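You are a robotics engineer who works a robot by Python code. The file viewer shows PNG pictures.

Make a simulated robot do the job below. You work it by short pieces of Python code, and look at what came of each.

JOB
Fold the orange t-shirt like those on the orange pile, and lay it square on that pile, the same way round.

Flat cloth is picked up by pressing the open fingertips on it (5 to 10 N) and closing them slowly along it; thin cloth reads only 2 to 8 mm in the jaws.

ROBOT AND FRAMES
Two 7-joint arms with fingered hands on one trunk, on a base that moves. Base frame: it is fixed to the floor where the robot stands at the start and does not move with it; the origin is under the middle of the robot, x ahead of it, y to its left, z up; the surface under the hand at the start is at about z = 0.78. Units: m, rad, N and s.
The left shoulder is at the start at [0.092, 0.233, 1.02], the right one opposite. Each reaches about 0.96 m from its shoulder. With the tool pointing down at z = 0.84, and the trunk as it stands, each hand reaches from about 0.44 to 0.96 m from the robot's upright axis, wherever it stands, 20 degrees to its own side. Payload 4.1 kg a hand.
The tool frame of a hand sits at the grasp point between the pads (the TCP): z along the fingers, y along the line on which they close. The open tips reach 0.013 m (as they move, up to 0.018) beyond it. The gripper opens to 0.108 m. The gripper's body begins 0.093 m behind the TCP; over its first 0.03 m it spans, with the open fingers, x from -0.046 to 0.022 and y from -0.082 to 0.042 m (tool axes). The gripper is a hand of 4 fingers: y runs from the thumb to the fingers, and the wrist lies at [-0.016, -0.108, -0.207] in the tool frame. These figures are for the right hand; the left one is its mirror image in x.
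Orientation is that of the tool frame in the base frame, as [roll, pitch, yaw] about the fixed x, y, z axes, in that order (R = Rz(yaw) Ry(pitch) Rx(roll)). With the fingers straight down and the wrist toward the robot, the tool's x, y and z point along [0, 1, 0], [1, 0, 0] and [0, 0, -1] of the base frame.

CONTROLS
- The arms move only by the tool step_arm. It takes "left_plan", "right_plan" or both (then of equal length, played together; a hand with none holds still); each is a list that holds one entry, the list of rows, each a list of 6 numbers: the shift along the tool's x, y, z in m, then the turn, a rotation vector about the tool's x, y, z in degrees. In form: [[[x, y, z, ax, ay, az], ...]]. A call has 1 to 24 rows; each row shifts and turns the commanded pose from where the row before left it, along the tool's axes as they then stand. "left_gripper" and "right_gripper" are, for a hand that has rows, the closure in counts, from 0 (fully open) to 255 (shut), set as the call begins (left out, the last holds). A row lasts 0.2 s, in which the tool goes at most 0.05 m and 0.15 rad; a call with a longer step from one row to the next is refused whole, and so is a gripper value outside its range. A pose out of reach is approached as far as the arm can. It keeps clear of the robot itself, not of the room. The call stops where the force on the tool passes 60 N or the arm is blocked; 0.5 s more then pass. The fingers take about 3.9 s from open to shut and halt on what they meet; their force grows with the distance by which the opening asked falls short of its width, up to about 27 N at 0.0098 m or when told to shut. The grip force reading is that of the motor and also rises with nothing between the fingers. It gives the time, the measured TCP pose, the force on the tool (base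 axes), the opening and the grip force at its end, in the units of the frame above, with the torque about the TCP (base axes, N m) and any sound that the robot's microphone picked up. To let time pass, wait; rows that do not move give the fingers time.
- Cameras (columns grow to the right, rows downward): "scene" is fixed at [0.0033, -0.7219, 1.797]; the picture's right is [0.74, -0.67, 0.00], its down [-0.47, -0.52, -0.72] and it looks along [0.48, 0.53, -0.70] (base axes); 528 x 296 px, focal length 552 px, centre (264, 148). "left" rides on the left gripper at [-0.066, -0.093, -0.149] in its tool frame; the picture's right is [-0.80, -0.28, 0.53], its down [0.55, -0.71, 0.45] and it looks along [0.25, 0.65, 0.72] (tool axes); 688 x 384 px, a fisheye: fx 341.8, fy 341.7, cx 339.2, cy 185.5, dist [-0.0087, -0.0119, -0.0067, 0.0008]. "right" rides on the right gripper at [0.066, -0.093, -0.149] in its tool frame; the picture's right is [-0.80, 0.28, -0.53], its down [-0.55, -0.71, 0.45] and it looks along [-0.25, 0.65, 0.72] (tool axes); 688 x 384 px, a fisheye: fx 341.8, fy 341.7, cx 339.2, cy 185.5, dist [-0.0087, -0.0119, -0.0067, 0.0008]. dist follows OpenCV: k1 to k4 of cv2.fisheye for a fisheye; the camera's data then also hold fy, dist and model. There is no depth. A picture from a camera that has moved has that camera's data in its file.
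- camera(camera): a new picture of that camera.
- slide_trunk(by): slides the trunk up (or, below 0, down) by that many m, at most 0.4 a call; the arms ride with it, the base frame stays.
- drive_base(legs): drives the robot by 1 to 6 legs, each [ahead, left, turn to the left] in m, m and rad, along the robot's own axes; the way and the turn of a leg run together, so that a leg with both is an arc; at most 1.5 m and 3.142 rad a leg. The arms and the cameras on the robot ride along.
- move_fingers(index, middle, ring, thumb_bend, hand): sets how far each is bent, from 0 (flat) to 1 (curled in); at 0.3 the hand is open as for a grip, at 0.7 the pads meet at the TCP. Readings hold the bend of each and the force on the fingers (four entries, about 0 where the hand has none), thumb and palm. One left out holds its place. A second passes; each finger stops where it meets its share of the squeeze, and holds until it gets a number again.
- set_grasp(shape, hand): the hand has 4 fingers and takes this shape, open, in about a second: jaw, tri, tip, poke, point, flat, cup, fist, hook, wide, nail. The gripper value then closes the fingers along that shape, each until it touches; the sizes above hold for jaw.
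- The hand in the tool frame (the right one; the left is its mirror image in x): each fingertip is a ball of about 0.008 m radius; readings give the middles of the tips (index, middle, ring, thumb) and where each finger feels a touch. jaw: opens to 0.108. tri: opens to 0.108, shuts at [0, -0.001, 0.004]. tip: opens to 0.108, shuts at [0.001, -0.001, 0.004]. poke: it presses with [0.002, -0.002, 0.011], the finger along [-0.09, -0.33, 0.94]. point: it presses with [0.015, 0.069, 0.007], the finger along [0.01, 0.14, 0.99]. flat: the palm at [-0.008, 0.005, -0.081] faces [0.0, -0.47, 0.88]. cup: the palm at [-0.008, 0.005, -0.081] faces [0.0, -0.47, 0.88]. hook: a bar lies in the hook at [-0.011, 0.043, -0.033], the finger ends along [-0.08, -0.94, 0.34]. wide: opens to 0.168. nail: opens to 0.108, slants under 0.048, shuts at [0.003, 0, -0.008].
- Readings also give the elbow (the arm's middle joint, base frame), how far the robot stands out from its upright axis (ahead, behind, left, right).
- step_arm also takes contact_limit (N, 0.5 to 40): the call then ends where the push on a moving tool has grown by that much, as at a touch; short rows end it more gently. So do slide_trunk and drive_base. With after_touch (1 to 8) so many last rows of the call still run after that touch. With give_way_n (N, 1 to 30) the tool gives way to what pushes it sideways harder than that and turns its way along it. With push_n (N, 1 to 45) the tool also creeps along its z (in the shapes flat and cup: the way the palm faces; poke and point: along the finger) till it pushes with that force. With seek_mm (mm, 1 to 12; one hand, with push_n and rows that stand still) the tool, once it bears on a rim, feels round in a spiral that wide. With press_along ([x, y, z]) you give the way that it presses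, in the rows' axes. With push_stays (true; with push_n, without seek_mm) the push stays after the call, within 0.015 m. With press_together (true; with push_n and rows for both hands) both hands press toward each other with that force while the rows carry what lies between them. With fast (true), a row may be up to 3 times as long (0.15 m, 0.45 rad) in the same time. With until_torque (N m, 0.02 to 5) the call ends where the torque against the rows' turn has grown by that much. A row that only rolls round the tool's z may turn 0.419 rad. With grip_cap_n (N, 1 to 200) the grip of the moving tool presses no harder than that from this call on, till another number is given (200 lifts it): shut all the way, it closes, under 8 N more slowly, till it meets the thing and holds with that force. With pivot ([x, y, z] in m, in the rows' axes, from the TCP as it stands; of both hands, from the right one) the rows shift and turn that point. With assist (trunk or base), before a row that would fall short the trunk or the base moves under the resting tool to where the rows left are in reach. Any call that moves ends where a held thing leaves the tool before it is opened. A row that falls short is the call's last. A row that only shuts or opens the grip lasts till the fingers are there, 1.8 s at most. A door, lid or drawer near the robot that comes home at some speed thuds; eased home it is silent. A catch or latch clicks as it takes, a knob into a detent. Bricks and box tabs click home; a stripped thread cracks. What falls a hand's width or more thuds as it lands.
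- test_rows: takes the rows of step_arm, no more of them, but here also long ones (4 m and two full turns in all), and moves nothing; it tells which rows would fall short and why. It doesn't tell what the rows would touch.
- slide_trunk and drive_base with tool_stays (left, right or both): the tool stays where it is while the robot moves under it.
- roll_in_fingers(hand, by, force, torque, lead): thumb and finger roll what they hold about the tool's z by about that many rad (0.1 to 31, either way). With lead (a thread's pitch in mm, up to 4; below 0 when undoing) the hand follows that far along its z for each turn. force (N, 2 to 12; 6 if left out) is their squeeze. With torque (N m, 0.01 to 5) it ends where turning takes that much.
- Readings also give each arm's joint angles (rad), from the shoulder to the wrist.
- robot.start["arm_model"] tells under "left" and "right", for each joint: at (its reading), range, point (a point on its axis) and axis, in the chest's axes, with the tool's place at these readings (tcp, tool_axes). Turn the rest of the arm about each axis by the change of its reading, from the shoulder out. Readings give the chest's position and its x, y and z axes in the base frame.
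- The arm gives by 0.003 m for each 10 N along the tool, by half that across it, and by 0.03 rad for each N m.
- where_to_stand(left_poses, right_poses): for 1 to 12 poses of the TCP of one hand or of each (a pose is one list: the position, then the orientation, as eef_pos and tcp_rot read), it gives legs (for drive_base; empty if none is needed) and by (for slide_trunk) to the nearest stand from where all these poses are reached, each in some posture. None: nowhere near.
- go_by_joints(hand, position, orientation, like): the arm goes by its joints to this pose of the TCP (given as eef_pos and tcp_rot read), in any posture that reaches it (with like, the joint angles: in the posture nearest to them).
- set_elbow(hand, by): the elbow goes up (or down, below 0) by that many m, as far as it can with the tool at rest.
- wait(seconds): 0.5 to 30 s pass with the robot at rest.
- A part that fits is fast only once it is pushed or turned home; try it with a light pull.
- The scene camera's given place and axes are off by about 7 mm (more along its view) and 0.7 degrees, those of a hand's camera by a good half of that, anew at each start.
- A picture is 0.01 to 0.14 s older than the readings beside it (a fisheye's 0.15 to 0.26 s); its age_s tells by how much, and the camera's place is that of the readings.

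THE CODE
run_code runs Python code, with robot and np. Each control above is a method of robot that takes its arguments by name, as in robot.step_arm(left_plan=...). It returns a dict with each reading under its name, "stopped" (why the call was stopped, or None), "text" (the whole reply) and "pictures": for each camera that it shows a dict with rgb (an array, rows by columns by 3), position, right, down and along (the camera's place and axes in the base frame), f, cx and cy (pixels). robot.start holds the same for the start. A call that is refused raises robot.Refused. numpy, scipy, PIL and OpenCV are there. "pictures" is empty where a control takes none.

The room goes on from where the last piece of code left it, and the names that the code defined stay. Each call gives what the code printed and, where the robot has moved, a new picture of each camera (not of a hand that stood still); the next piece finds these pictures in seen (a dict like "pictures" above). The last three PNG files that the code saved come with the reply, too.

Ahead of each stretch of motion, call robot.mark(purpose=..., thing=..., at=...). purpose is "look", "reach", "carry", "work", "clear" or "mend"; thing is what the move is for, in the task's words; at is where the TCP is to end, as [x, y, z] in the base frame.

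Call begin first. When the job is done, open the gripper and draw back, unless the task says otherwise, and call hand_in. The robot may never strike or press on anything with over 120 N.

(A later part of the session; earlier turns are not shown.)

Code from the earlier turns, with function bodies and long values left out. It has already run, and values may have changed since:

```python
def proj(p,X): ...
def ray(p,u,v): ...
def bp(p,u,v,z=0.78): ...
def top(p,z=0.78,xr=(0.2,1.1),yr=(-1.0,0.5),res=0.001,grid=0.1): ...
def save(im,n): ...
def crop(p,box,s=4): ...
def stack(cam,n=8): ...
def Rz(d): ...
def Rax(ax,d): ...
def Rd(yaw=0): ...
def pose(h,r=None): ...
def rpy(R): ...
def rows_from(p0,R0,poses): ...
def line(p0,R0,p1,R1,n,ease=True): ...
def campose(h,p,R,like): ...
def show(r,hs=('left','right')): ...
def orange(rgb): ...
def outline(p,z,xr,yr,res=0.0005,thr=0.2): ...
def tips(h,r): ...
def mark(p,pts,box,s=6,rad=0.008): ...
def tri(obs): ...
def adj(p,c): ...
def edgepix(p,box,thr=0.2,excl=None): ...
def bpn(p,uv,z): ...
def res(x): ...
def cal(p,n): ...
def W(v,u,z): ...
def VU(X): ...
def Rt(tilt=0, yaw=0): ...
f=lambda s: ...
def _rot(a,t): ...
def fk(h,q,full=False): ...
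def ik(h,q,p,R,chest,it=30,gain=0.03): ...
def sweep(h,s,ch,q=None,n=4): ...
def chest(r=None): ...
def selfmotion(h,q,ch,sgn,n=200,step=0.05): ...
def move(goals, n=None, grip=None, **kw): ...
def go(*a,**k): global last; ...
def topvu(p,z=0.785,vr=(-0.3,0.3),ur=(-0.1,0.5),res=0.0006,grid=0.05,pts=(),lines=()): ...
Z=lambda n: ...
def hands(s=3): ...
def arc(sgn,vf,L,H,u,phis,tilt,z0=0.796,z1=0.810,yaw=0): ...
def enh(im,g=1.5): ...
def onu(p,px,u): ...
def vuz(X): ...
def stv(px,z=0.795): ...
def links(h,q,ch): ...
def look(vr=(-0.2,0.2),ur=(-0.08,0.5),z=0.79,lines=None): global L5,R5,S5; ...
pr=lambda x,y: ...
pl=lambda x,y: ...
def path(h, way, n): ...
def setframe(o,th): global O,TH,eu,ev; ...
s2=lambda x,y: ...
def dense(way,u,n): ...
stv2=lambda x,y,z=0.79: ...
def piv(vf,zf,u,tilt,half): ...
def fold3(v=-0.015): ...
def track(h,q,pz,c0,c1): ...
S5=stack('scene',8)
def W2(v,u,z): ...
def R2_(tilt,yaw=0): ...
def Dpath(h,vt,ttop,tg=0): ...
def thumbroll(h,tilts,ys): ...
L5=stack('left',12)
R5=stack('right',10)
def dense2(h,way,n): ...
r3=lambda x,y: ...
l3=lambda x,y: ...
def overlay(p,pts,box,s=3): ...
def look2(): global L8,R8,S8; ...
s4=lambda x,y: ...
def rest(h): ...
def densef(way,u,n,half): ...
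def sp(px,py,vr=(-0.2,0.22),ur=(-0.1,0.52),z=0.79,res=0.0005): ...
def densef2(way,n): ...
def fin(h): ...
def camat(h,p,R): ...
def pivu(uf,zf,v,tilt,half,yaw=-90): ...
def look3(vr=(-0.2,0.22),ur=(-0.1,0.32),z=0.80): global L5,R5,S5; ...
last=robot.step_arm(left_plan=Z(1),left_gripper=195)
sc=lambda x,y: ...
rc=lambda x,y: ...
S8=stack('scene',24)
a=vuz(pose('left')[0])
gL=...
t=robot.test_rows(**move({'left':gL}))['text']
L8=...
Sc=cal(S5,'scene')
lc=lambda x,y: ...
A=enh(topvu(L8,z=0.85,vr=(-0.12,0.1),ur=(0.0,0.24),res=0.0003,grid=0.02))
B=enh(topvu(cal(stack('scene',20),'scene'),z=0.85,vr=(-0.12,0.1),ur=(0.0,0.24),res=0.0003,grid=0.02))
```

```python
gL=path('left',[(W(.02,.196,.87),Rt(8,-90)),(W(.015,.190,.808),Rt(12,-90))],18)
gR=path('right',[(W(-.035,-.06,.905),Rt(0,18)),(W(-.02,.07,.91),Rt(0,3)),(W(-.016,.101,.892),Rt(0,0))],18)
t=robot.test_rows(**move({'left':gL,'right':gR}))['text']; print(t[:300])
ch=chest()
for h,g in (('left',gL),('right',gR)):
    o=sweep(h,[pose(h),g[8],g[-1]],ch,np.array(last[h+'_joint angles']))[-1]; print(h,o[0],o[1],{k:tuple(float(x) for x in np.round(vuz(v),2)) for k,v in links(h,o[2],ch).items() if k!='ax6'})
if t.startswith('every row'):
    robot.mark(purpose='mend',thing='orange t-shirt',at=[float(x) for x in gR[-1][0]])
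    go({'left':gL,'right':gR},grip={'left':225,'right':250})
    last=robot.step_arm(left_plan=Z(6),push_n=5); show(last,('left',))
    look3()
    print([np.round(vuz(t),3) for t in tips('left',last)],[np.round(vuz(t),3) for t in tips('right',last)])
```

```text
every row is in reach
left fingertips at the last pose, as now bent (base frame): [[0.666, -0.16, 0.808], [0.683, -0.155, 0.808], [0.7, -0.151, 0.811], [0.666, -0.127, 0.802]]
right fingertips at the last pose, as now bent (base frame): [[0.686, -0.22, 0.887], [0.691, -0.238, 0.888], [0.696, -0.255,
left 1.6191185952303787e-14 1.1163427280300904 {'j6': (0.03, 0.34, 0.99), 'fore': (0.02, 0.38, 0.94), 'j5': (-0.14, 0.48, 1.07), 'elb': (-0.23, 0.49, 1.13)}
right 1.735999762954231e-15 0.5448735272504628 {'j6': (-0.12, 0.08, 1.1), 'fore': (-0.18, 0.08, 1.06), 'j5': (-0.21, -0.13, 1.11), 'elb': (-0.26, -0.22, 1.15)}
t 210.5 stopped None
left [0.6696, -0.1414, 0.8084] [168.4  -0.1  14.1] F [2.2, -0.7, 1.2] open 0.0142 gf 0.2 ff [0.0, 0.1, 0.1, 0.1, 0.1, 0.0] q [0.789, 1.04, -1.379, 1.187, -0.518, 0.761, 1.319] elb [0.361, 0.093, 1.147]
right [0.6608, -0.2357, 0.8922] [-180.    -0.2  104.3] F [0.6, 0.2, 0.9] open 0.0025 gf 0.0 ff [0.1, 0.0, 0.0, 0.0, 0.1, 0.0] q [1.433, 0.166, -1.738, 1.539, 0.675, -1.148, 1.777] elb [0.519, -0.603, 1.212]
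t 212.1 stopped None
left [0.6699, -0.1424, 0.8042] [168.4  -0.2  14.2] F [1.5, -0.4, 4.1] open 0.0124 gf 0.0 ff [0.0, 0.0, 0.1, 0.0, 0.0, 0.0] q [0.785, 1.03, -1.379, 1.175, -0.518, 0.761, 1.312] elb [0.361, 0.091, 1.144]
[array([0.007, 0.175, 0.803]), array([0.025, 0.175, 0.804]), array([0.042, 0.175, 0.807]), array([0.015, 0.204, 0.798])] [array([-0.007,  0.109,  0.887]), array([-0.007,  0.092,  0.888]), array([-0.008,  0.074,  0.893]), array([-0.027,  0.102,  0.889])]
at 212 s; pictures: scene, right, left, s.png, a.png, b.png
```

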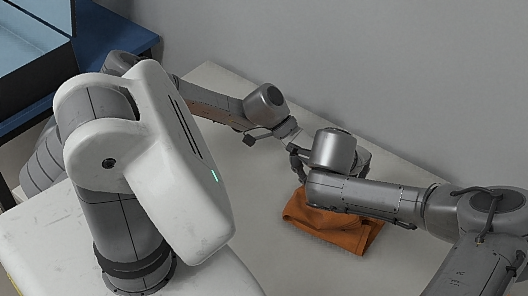

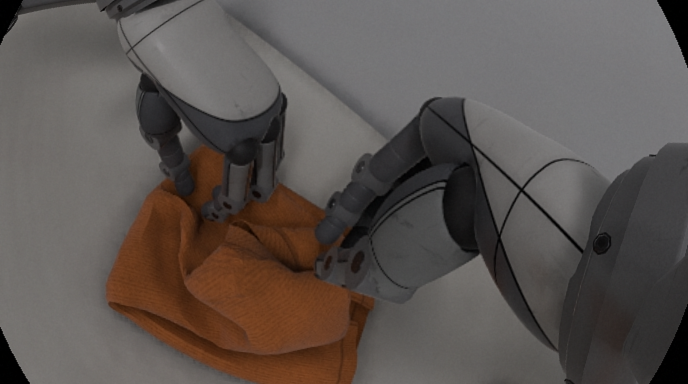

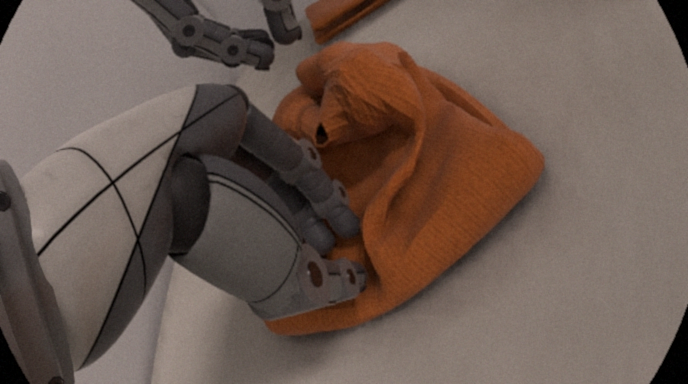

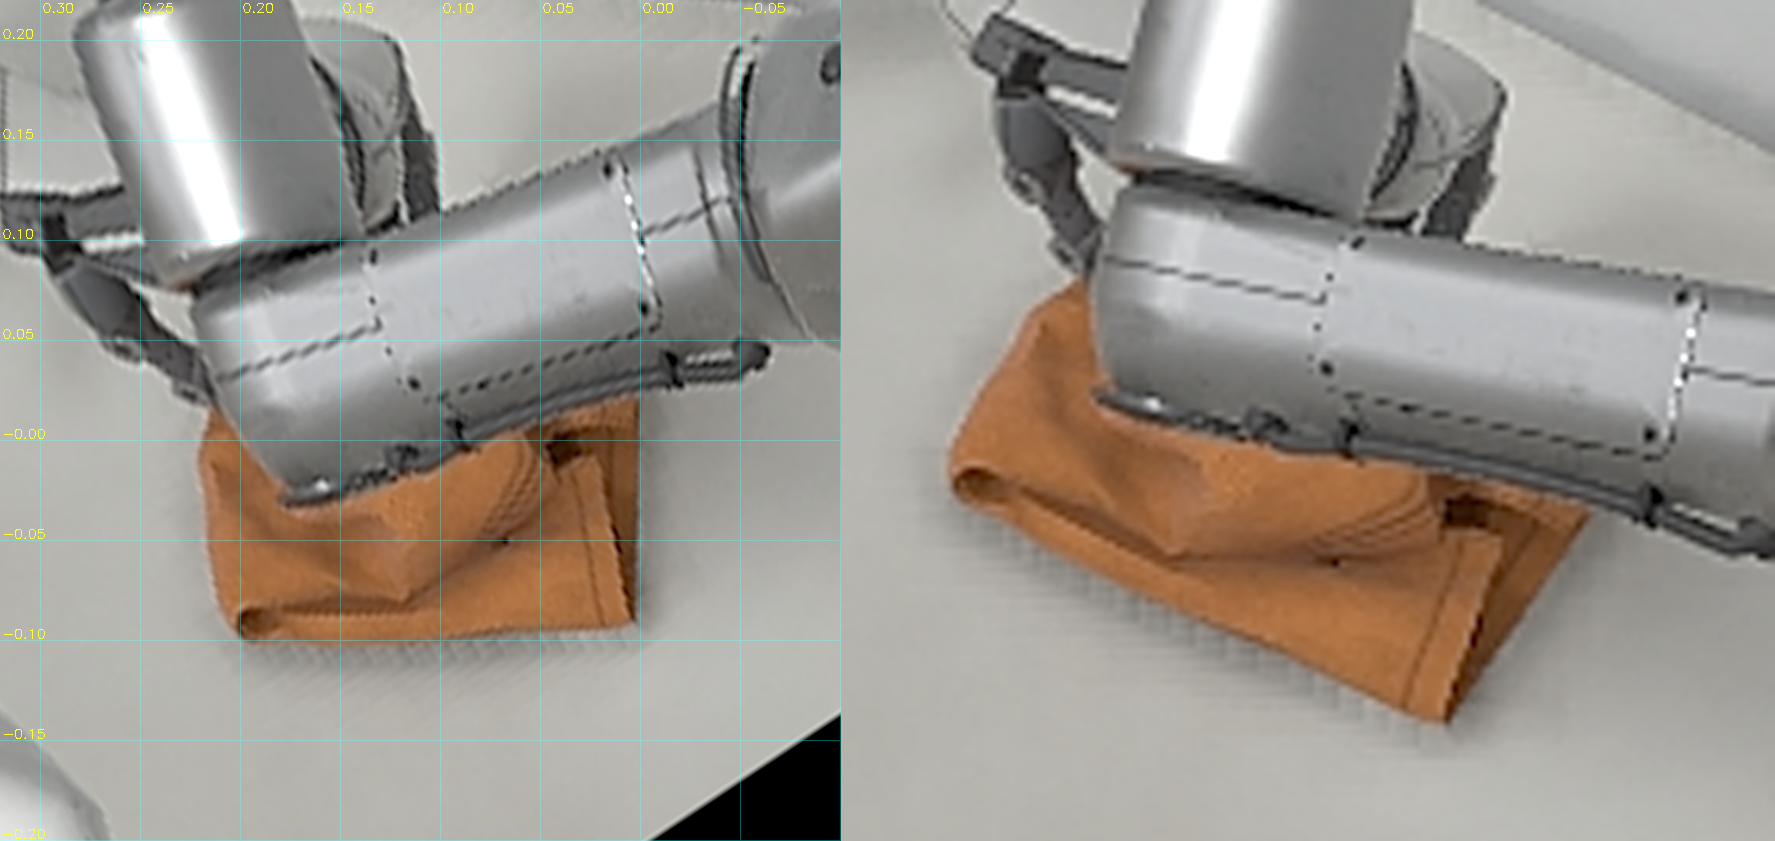

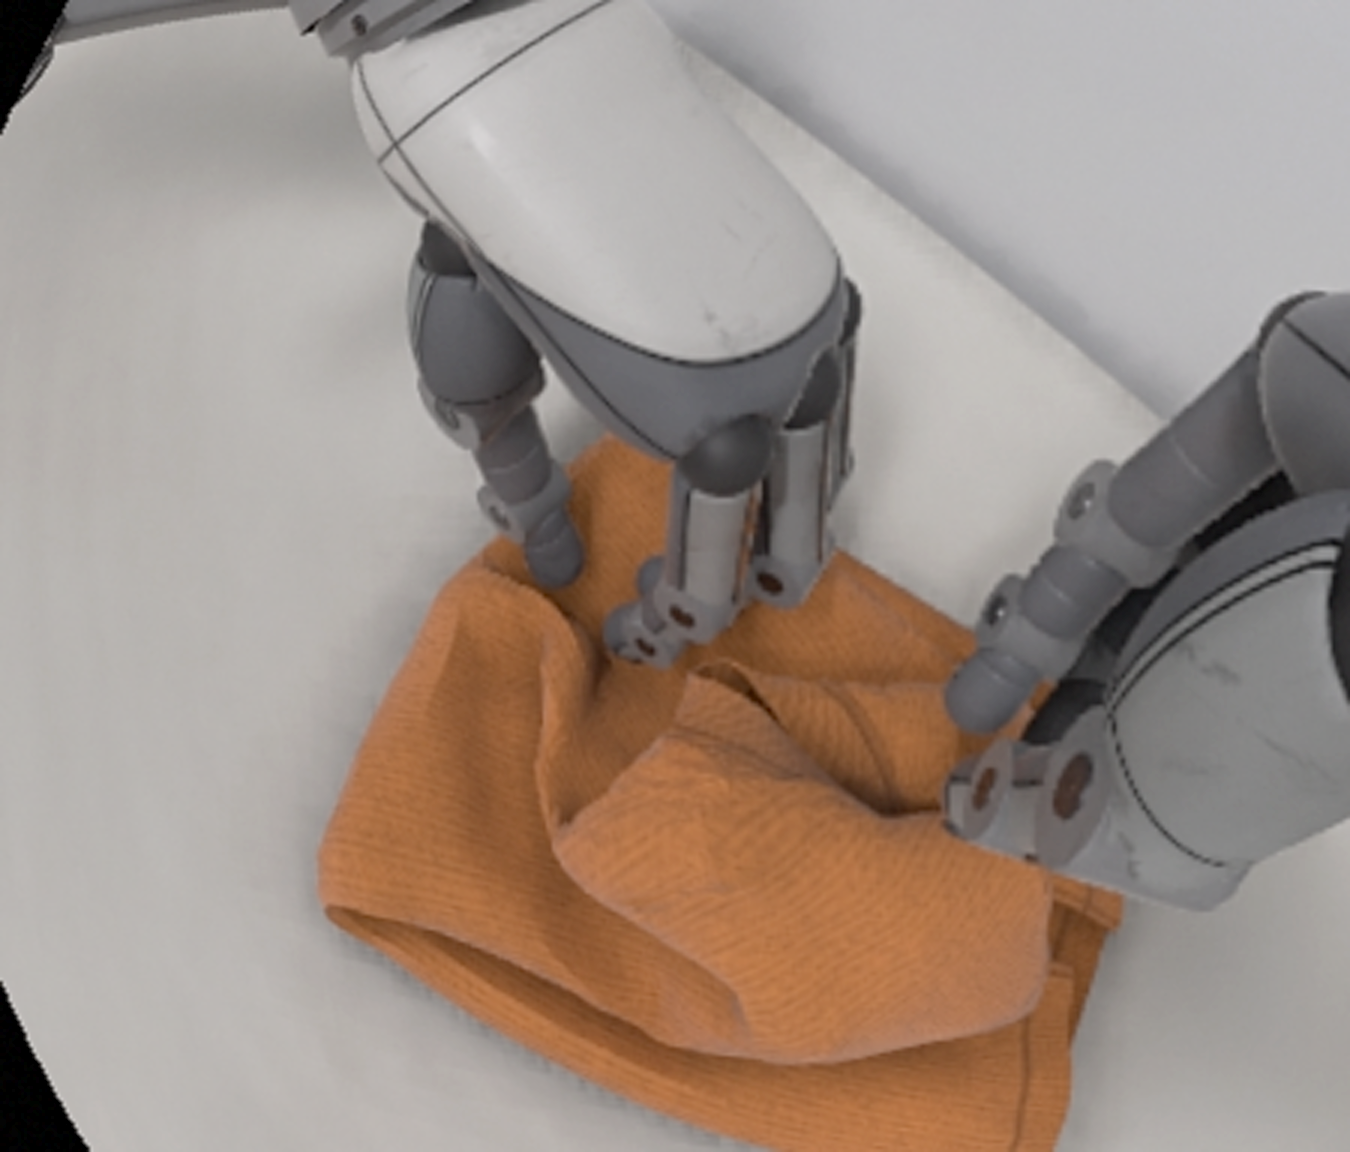

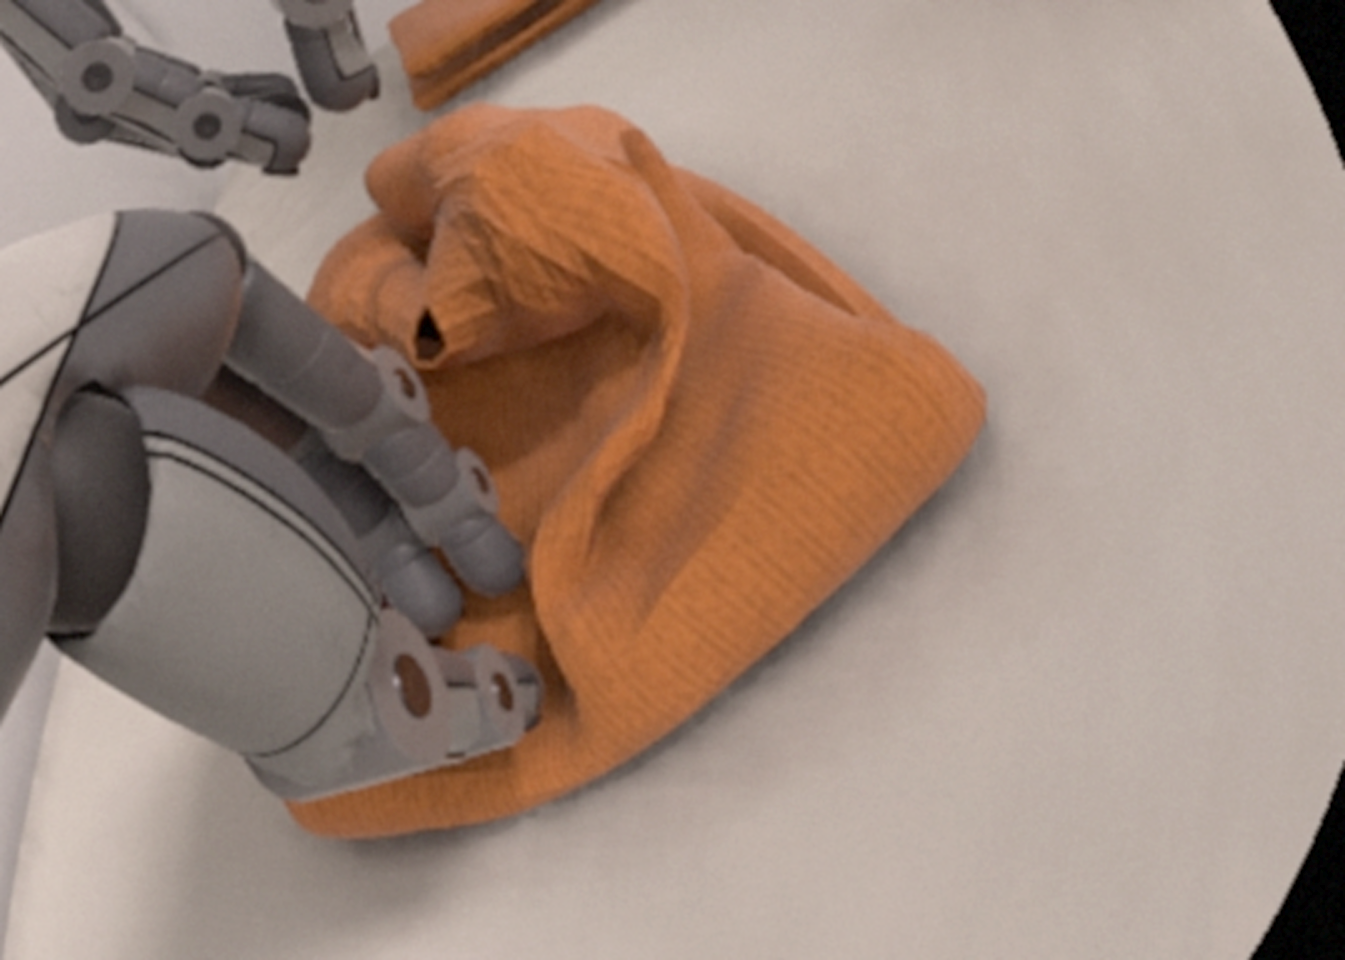

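```python
lc=lambda x,y:(150+x/2.5-.5,y/2.5-.5)
for name,obs in [('collar V',[(R5,rc(705,665)),(L5,lc(428,365))]),('far stitch',[(R5,rc(872,745)),(L5,lc(375,300))]),('valley',[(R5,rc(885,815)),(L5,lc(425,250))]),('near lip',[(R5,rc(1000,830)),(L5,lc(368,178))]),('near lip',[(R5,rc(1045,870)),(L5,lc(368,178))]),('near rear',[(R5,rc(558,835)),(L5,lc(680,330))])]:
    r=tri(obs); print(name,vuz(r[0]).round(3),r[1:])
for zz in (0.85,0.86,0.87):
    print(zz,[VU(bp(R5,*rc(x,y),zz)).round(3).tolist() for x,y in [(780,740),(830,780),(885,815),(945,815),(1045,865),(1050,960),(950,690),(960,750)]])
```

```text
collar V [-0.01   0.156  0.847] ([array([-0.1,  0.1]), array([-0.2,  0. ])],)
far stitch [-0.003  0.116  0.848] ([array([ 1.6, -2.8]), array([ 3.2, -0.8])],)
valley [-0.018  0.107  0.848] ([array([ 0.3, -0.4]), array([ 0.5, -0.1])],)
near lip [-0.017  0.089  0.867] ([array([ 0.6, -1. ]), array([ 1.1, -0.2])],)
near lip [-0.016  0.074  0.862] ([array([ 1.6, -2.9]), array([ 2.9, -0.7])],)
near rear [-0.055  0.165  0.825] ([array([-2.7,  2.8]), array([-4.7,  1.2])],)
0.85 [[-0.017, 0.135], [-0.019, 0.122], [-0.019, 0.108], [-0.012, 0.095], [-0.011, 0.068], [-0.031, 0.06], [0.016, 0.105], [0.004, 0.098]]
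0.86 [[-0.022, 0.137], [-0.024, 0.124], [-0.024, 0.111], [-0.017, 0.099], [-0.016, 0.073], [-0.035, 0.065], [0.01, 0.108], [-0.002, 0.101]]
0.87 [[-0.027, 0.138], [-0.029, 0.127], [-0.029, 0.114], [-0.022, 0.103], [-0.021, 0.079], [-0.039, 0.071], [0.003, 0.112], [-0.008, 0.105]]
at 212 s; pictures: none, as the robot has not moved
```

```python
a=vuz(pose('right')[0])
gR=dense2('right',[(a[0],a[1],a[2],0,0),(.003,.096,.878,0,0),(.006,.094,.858,0,0),(-.005,.093,.850,0,0),(-.019,.092,.842,0,0)],10)
robot.mark(purpose='mend',thing='orange t-shirt',at=[float(x) for x in gR[-1][0]])
go({'right':gR})
def look4():
    global L5,R5
    L5=stack('left',5); R5=stack('right',5)
    save(enh(crop(R5,(60,100,450,384),3.5)),'a.png'); save(enh(crop(L5,(200,0,600,350),3)),'b.png')
look4()
```

```text
t 214.5 stopped None
left [0.6698, -0.1424, 0.8042] [168.4  -0.2  14.2] F [1.5, -0.6, 4.0] open 0.013 gf 0.1 ff [0.0, 0.0, 0.0, 0.0, 0.1, 0.1] q [0.785, 1.03, -1.379, 1.175, -0.518, 0.761, 1.312] elb [0.362, 0.091, 1.144]
right [0.661, -0.2452, 0.8418] [179.9  -0.2 103.9] F [1.0, 0.6, -0.4] open 0.0025 gf 0.0 ff [0.1, 0.0, 0.0, 0.0, 0.0, 0.0] q [1.349, 0.14, -1.789, 1.461, 0.597, -1.1, 1.796] elb [0.51, -0.604, 1.177]
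at 215 s; pictures: scene, right, a.png, b.png
```

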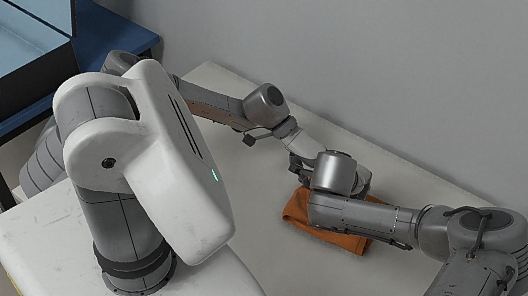

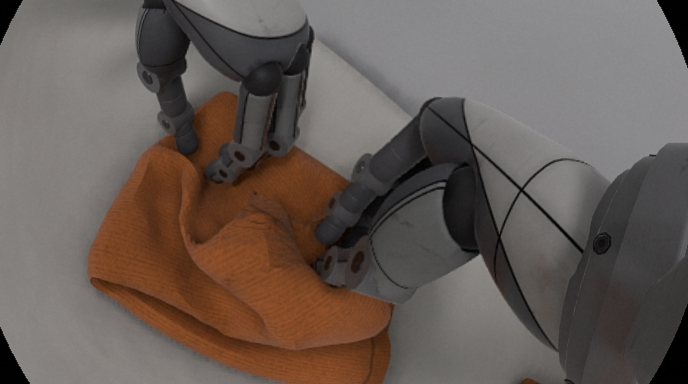

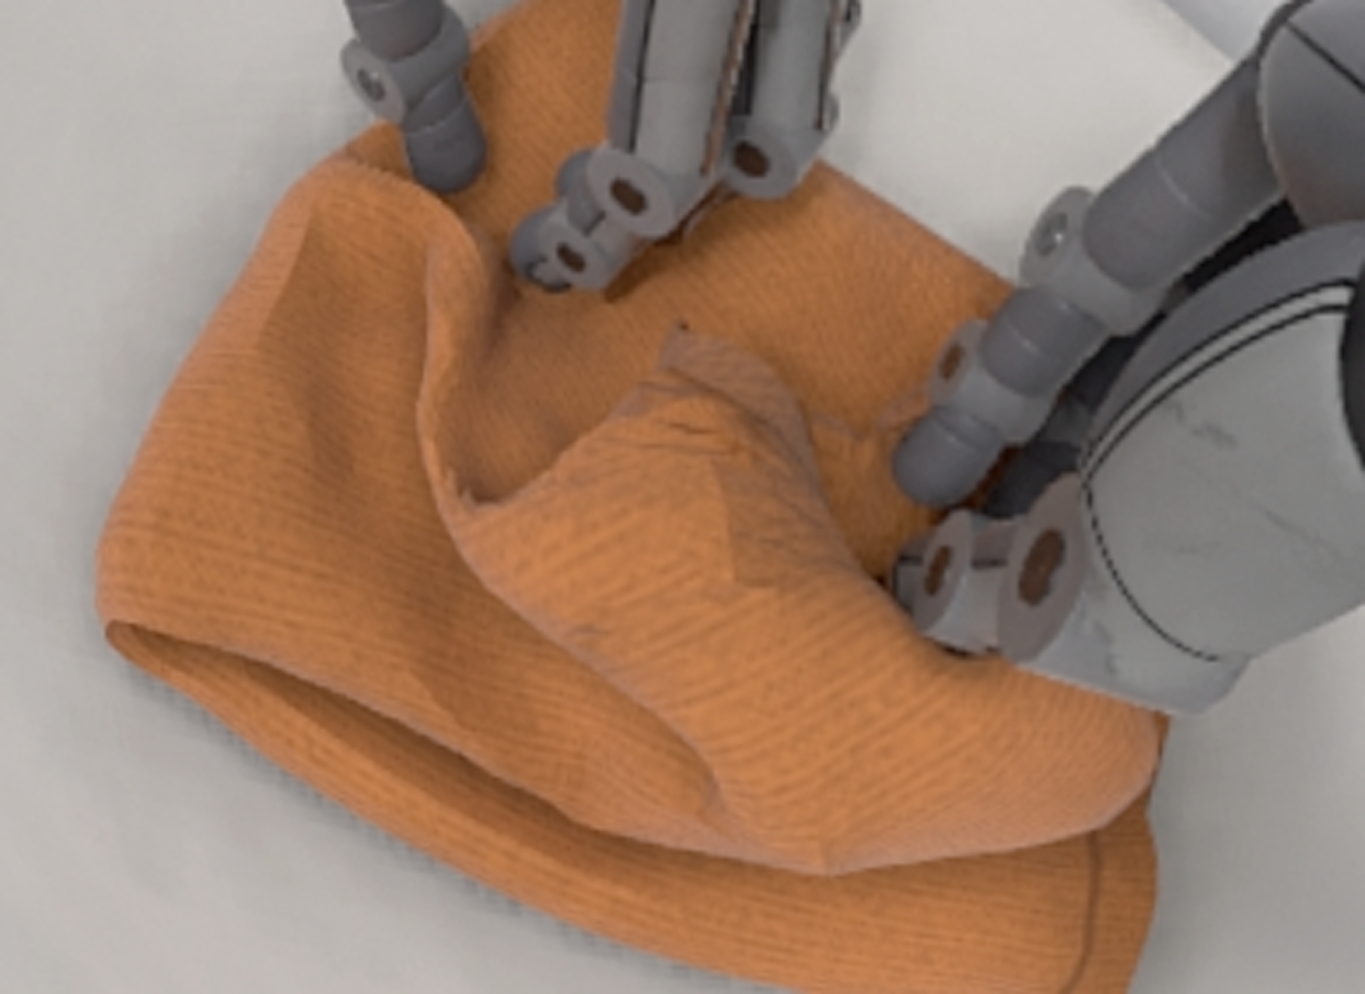

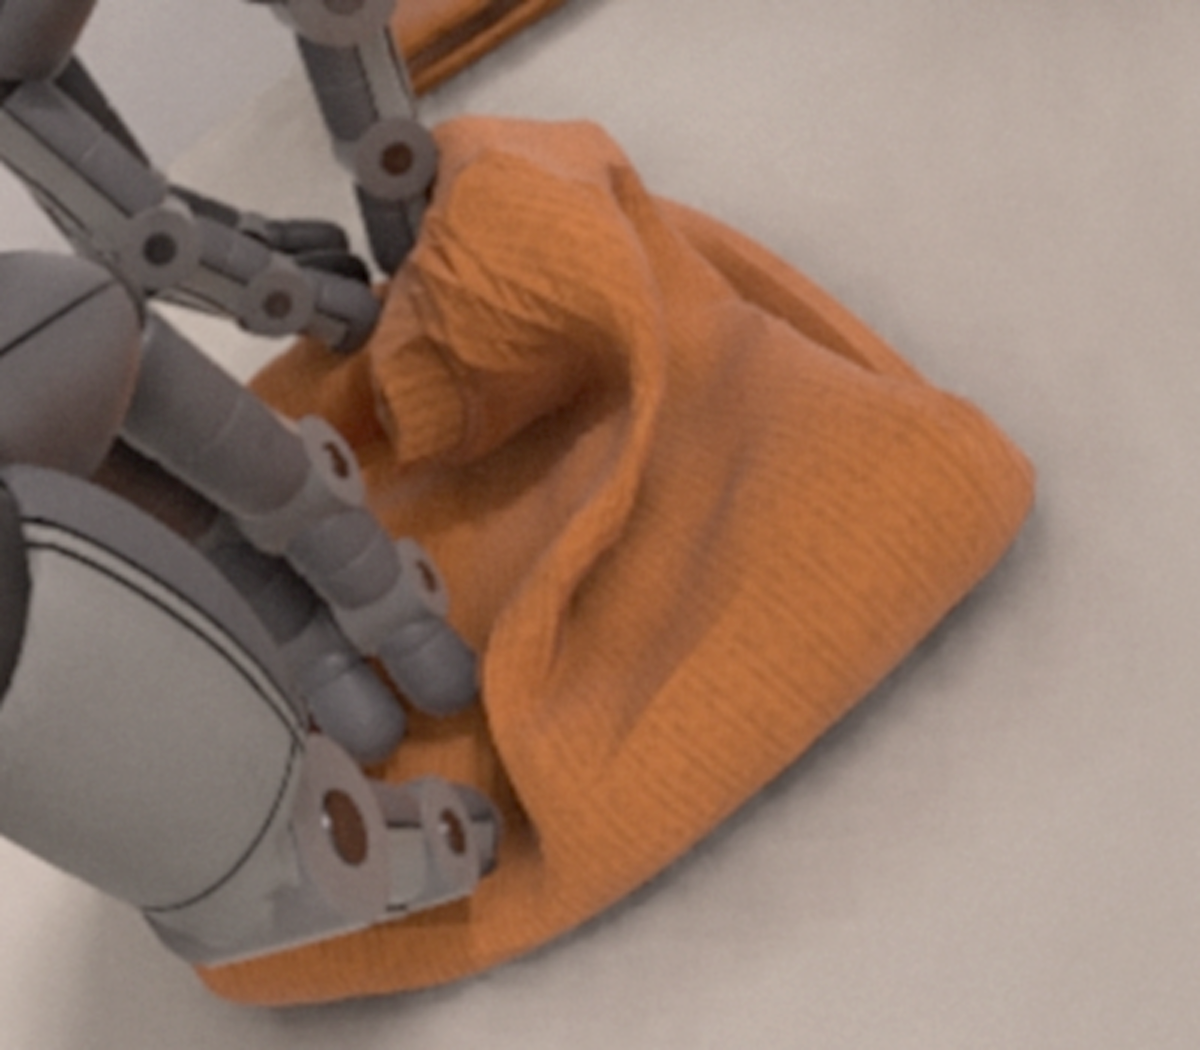

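```python
a=vuz(pose('right')[0])
gR=dense2('right',[(a[0],a[1],a[2],0,0),(-.019,.089,.829,0,0),(-.016,.081,.824,0,0),(-.013,.068,.823,0,0)],13)
robot.mark(purpose='mend',thing='orange t-shirt',at=[float(x) for x in gR[-1][0]])
go({'right':gR},grip={'right':90})
look4(); S5=stack('scene',8); save(enh(crop(S5,(265,140,415,275),6)),'s.png')
print([np.round(vuz(t),3) for t in tips('right',last)])
```

```text
t 217.6 stopped None
left [0.6696, -0.143, 0.8041] [168.4  -0.2  14.2] F [1.3, -0.9, 3.4] open 0.0094 gf 0.3 ff [0.0, 0.0, 0.1, 0.1, 0.0, 0.1] q [0.784, 1.03, -1.379, 1.176, -0.517, 0.759, 1.311] elb [0.361, 0.091, 1.144]
right [0.6722, -0.2676, 0.8235] [-179.9    0.3  104.2] F [0.2, 1.0, -1.1] open 0.0718 gf 0.1 ff [0.0, 0.0, 0.0, 0.0, 0.0, 0.1] q [1.325, 0.169, -1.817, 1.443, 0.574, -1.051, 1.784] elb [0.51, -0.618, 1.17]
[array([0.029, 0.076, 0.818]), array([0.028, 0.057, 0.819]), array([0.029, 0.041, 0.823]), array([-0.056,  0.062,  0.821])]
at 218 s; pictures: scene, right, left, a.png, b.png, s.png
```

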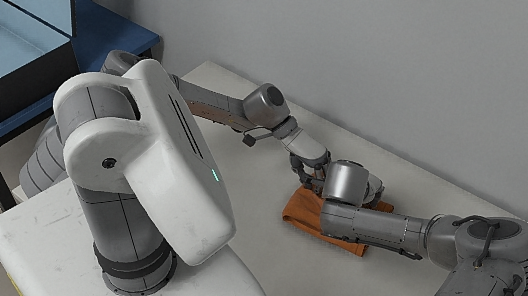

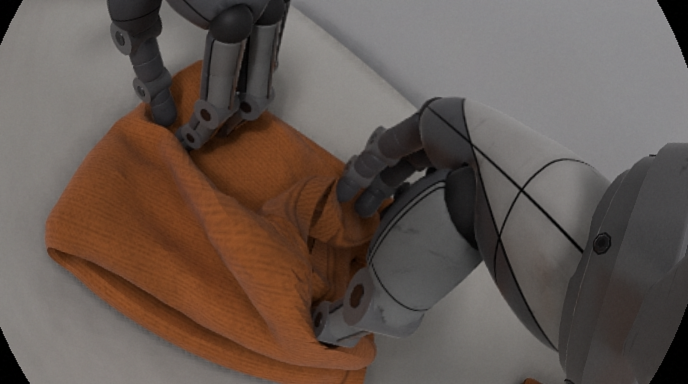

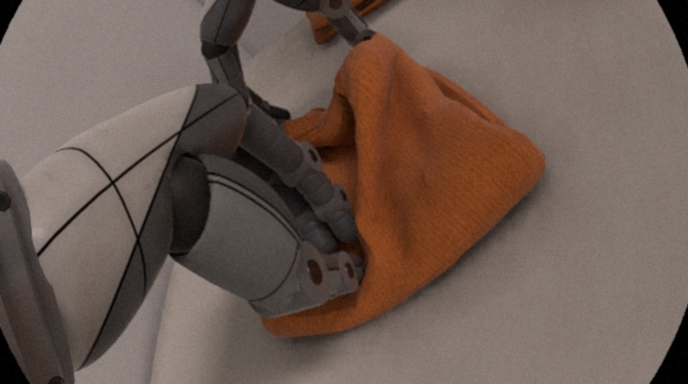

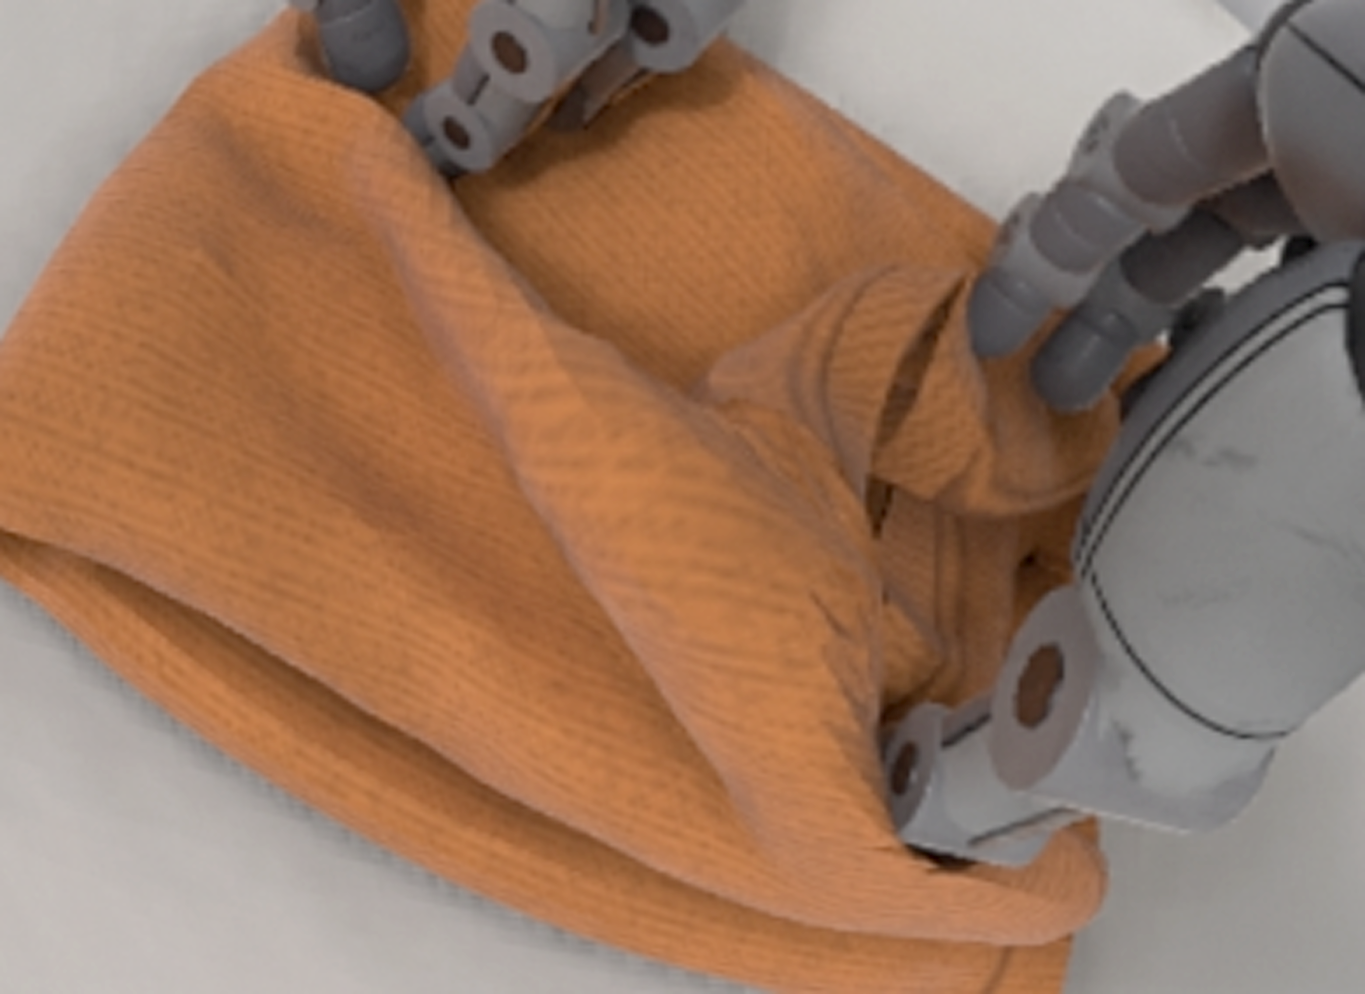

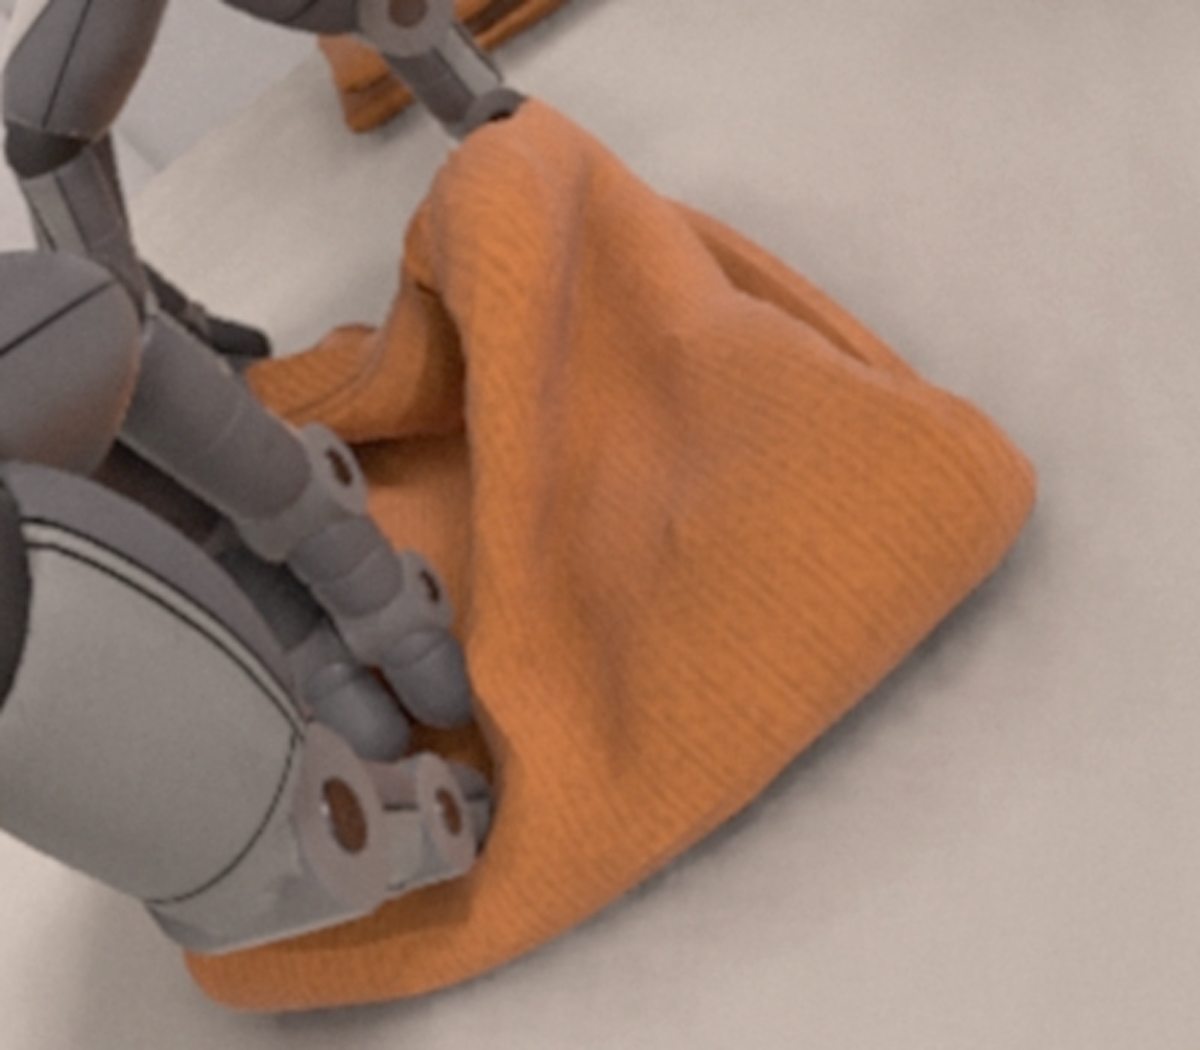

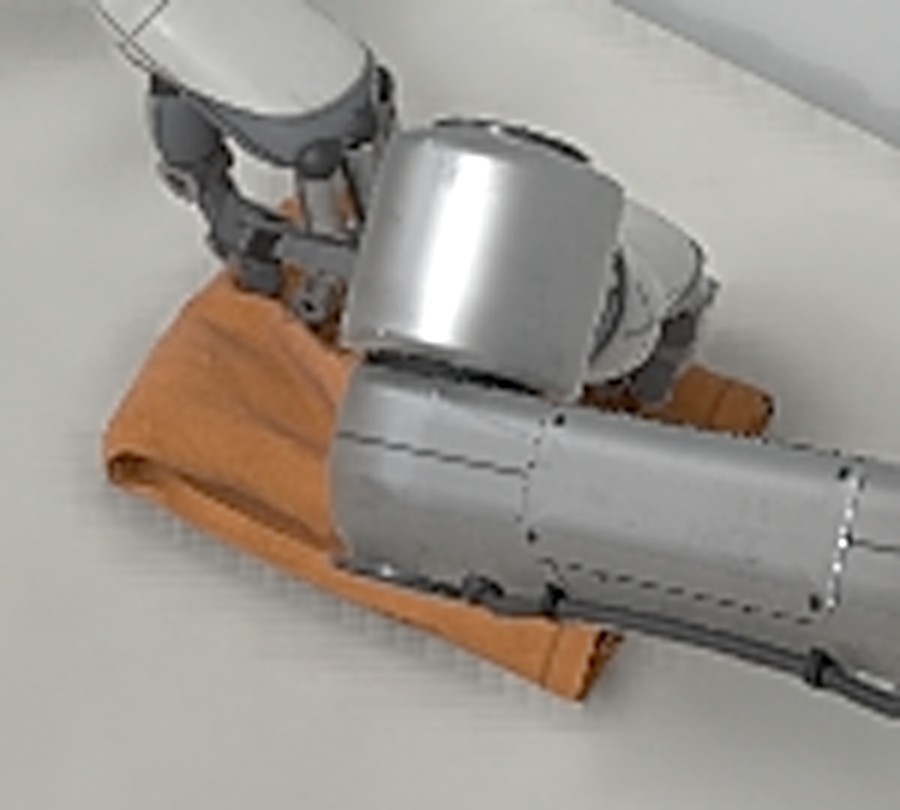

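```python
a=vuz(pose('right')[0])
gR=dense2('right',[(a[0],a[1],a[2],0,0),(-.011,.058,.821,0,0),(-.008,.047,.820,0,0),(-.006,.036,.820,0,0)],9)
robot.mark(purpose='mend',thing='orange t-shirt',at=[float(x) for x in gR[-1][0]])
go({'right':gR},grip={'right':0})
look4(); S5=stack('scene',8); save(enh(crop(S5,(265,140,415,275),6)),'s.png')
print([np.round(vuz(t),3) for t in tips('right',last)])
```

```text
t 219.9 stopped None
left [0.6695, -0.143, 0.804] [168.4  -0.1  14.1] F [1.3, -1.0, 3.4] open 0.0094 gf 0.6 ff [0.1, 0.0, 0.1, 0.1, 0.0, 0.0] q [0.784, 1.028, -1.379, 1.175, -0.517, 0.761, 1.311] elb [0.361, 0.091, 1.144]
right [0.6869, -0.2963, 0.82] [179.8   0.1 104.2] F [0.6, 2.1, 0.0] open 0.107 gf 0.0 ff [0.0, 0.1, 0.0, 0.1, 0.0, 0.0] q [1.314, 0.232, -1.829, 1.464, 0.546, -1.011, 1.782] elb [0.513, -0.643, 1.172]
[array([0.056, 0.045, 0.816]), array([0.055, 0.026, 0.815]), array([0.056, 0.008, 0.819]), array([-0.066,  0.03 ,  0.817])]
at 220 s; pictures: scene, right, a.png, b.png, s.png
```

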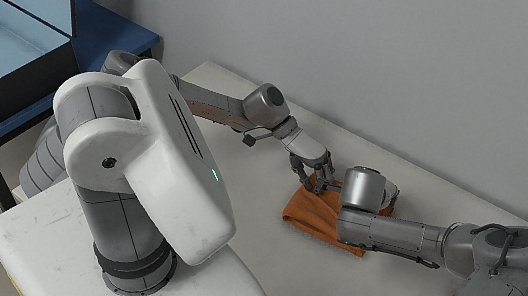

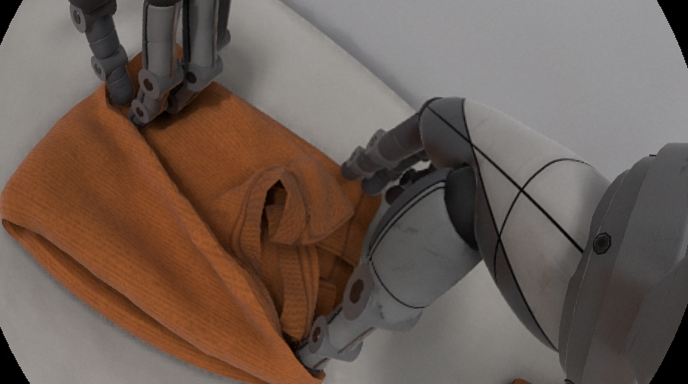

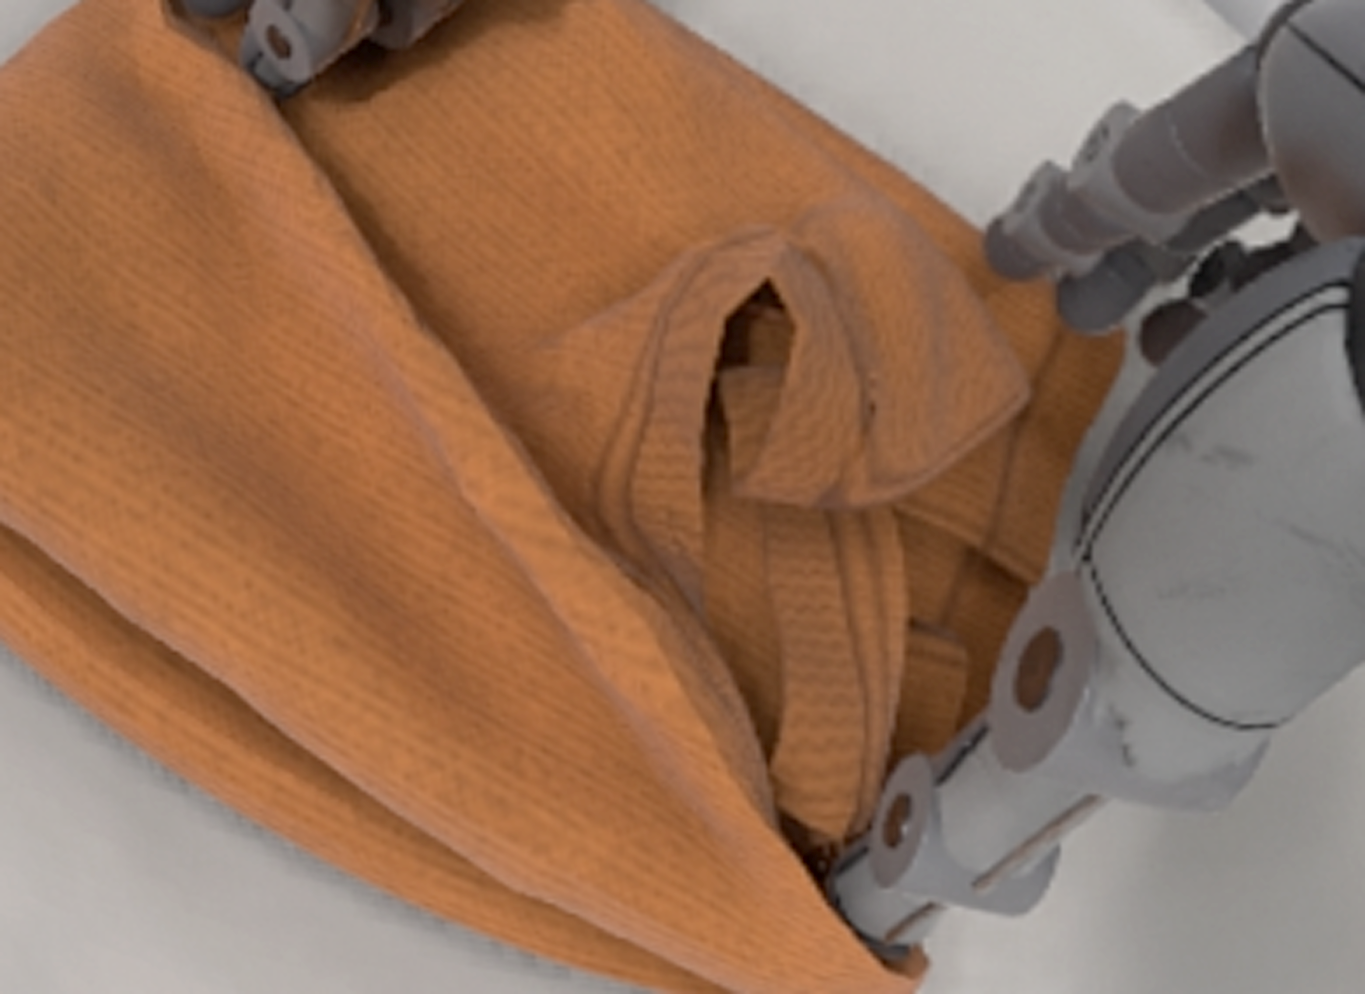

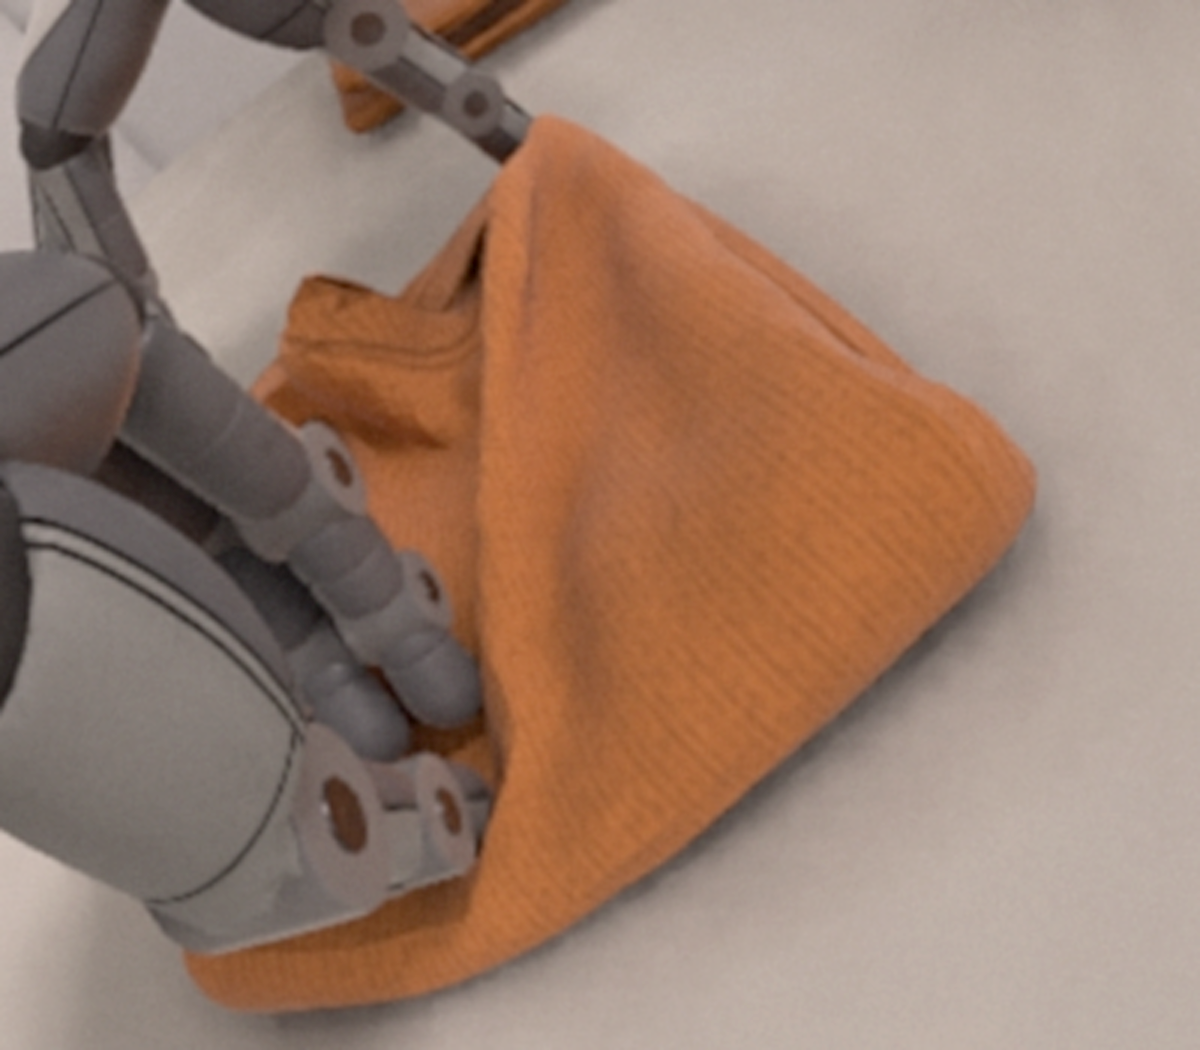

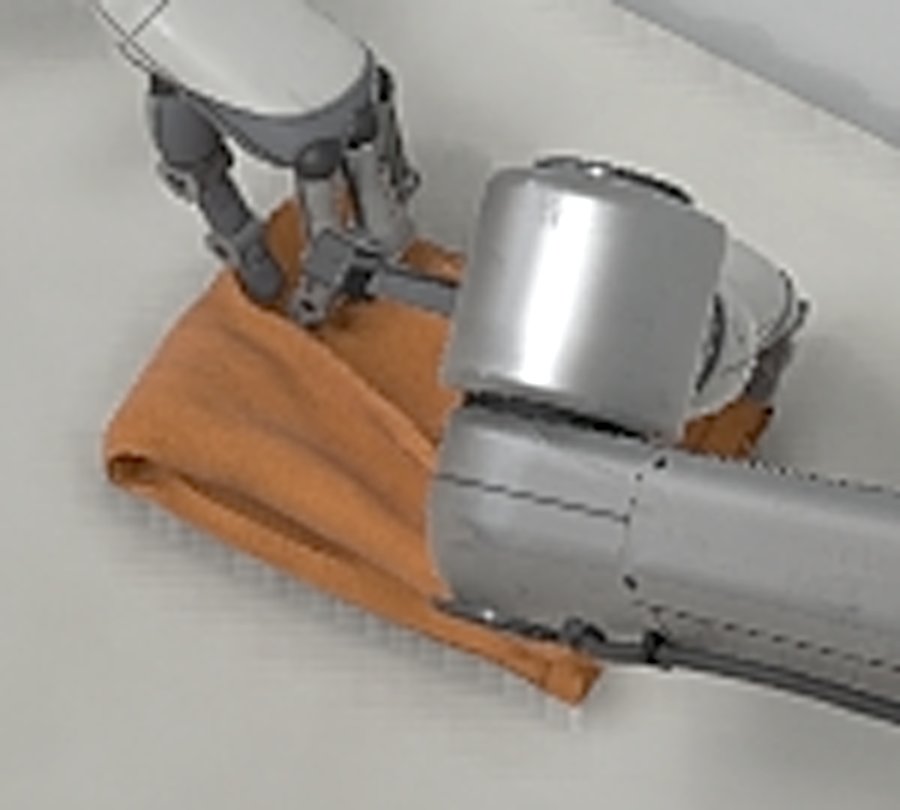

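```python
lc=lambda x,y:(200+x/3-.5,y/3-.5); rc=lambda x,y:(60+x/3.5-.5,100+y/3.5-.5)
for name,obs in [('near sh top',[(R5,rc(915,975)),(L5,lc(548,118))]),('far collar bend',[(R5,rc(768,280)),(L5,lc(310,278))]),('ridge',[(R5,rc(465,490)),(L5,lc(482,400))])]:
    r=tri(obs); print(name,vuz(r[0]).round(3),r[1:])
save(enh(topvu(R5,z=0.82,vr=(-0.12,0.1),ur=(-0.02,0.24),res=0.00025,grid=0.02,pts=tips('right',last))),'s.png')
```

```text
near sh top [-0.078  0.03   0.829] ([array([-4.7,  6.1]), array([-4.1,  1.1])],)
far collar bend [-0.01   0.088  0.852] ([array([ 1. , -1.3]), array([ 1., -0.])],)
ridge [-0.031  0.106  0.806] ([array([  7.7, -10.5]), array([ 9.2, -2.4])],)
at 220 s; pictures: s.png
```

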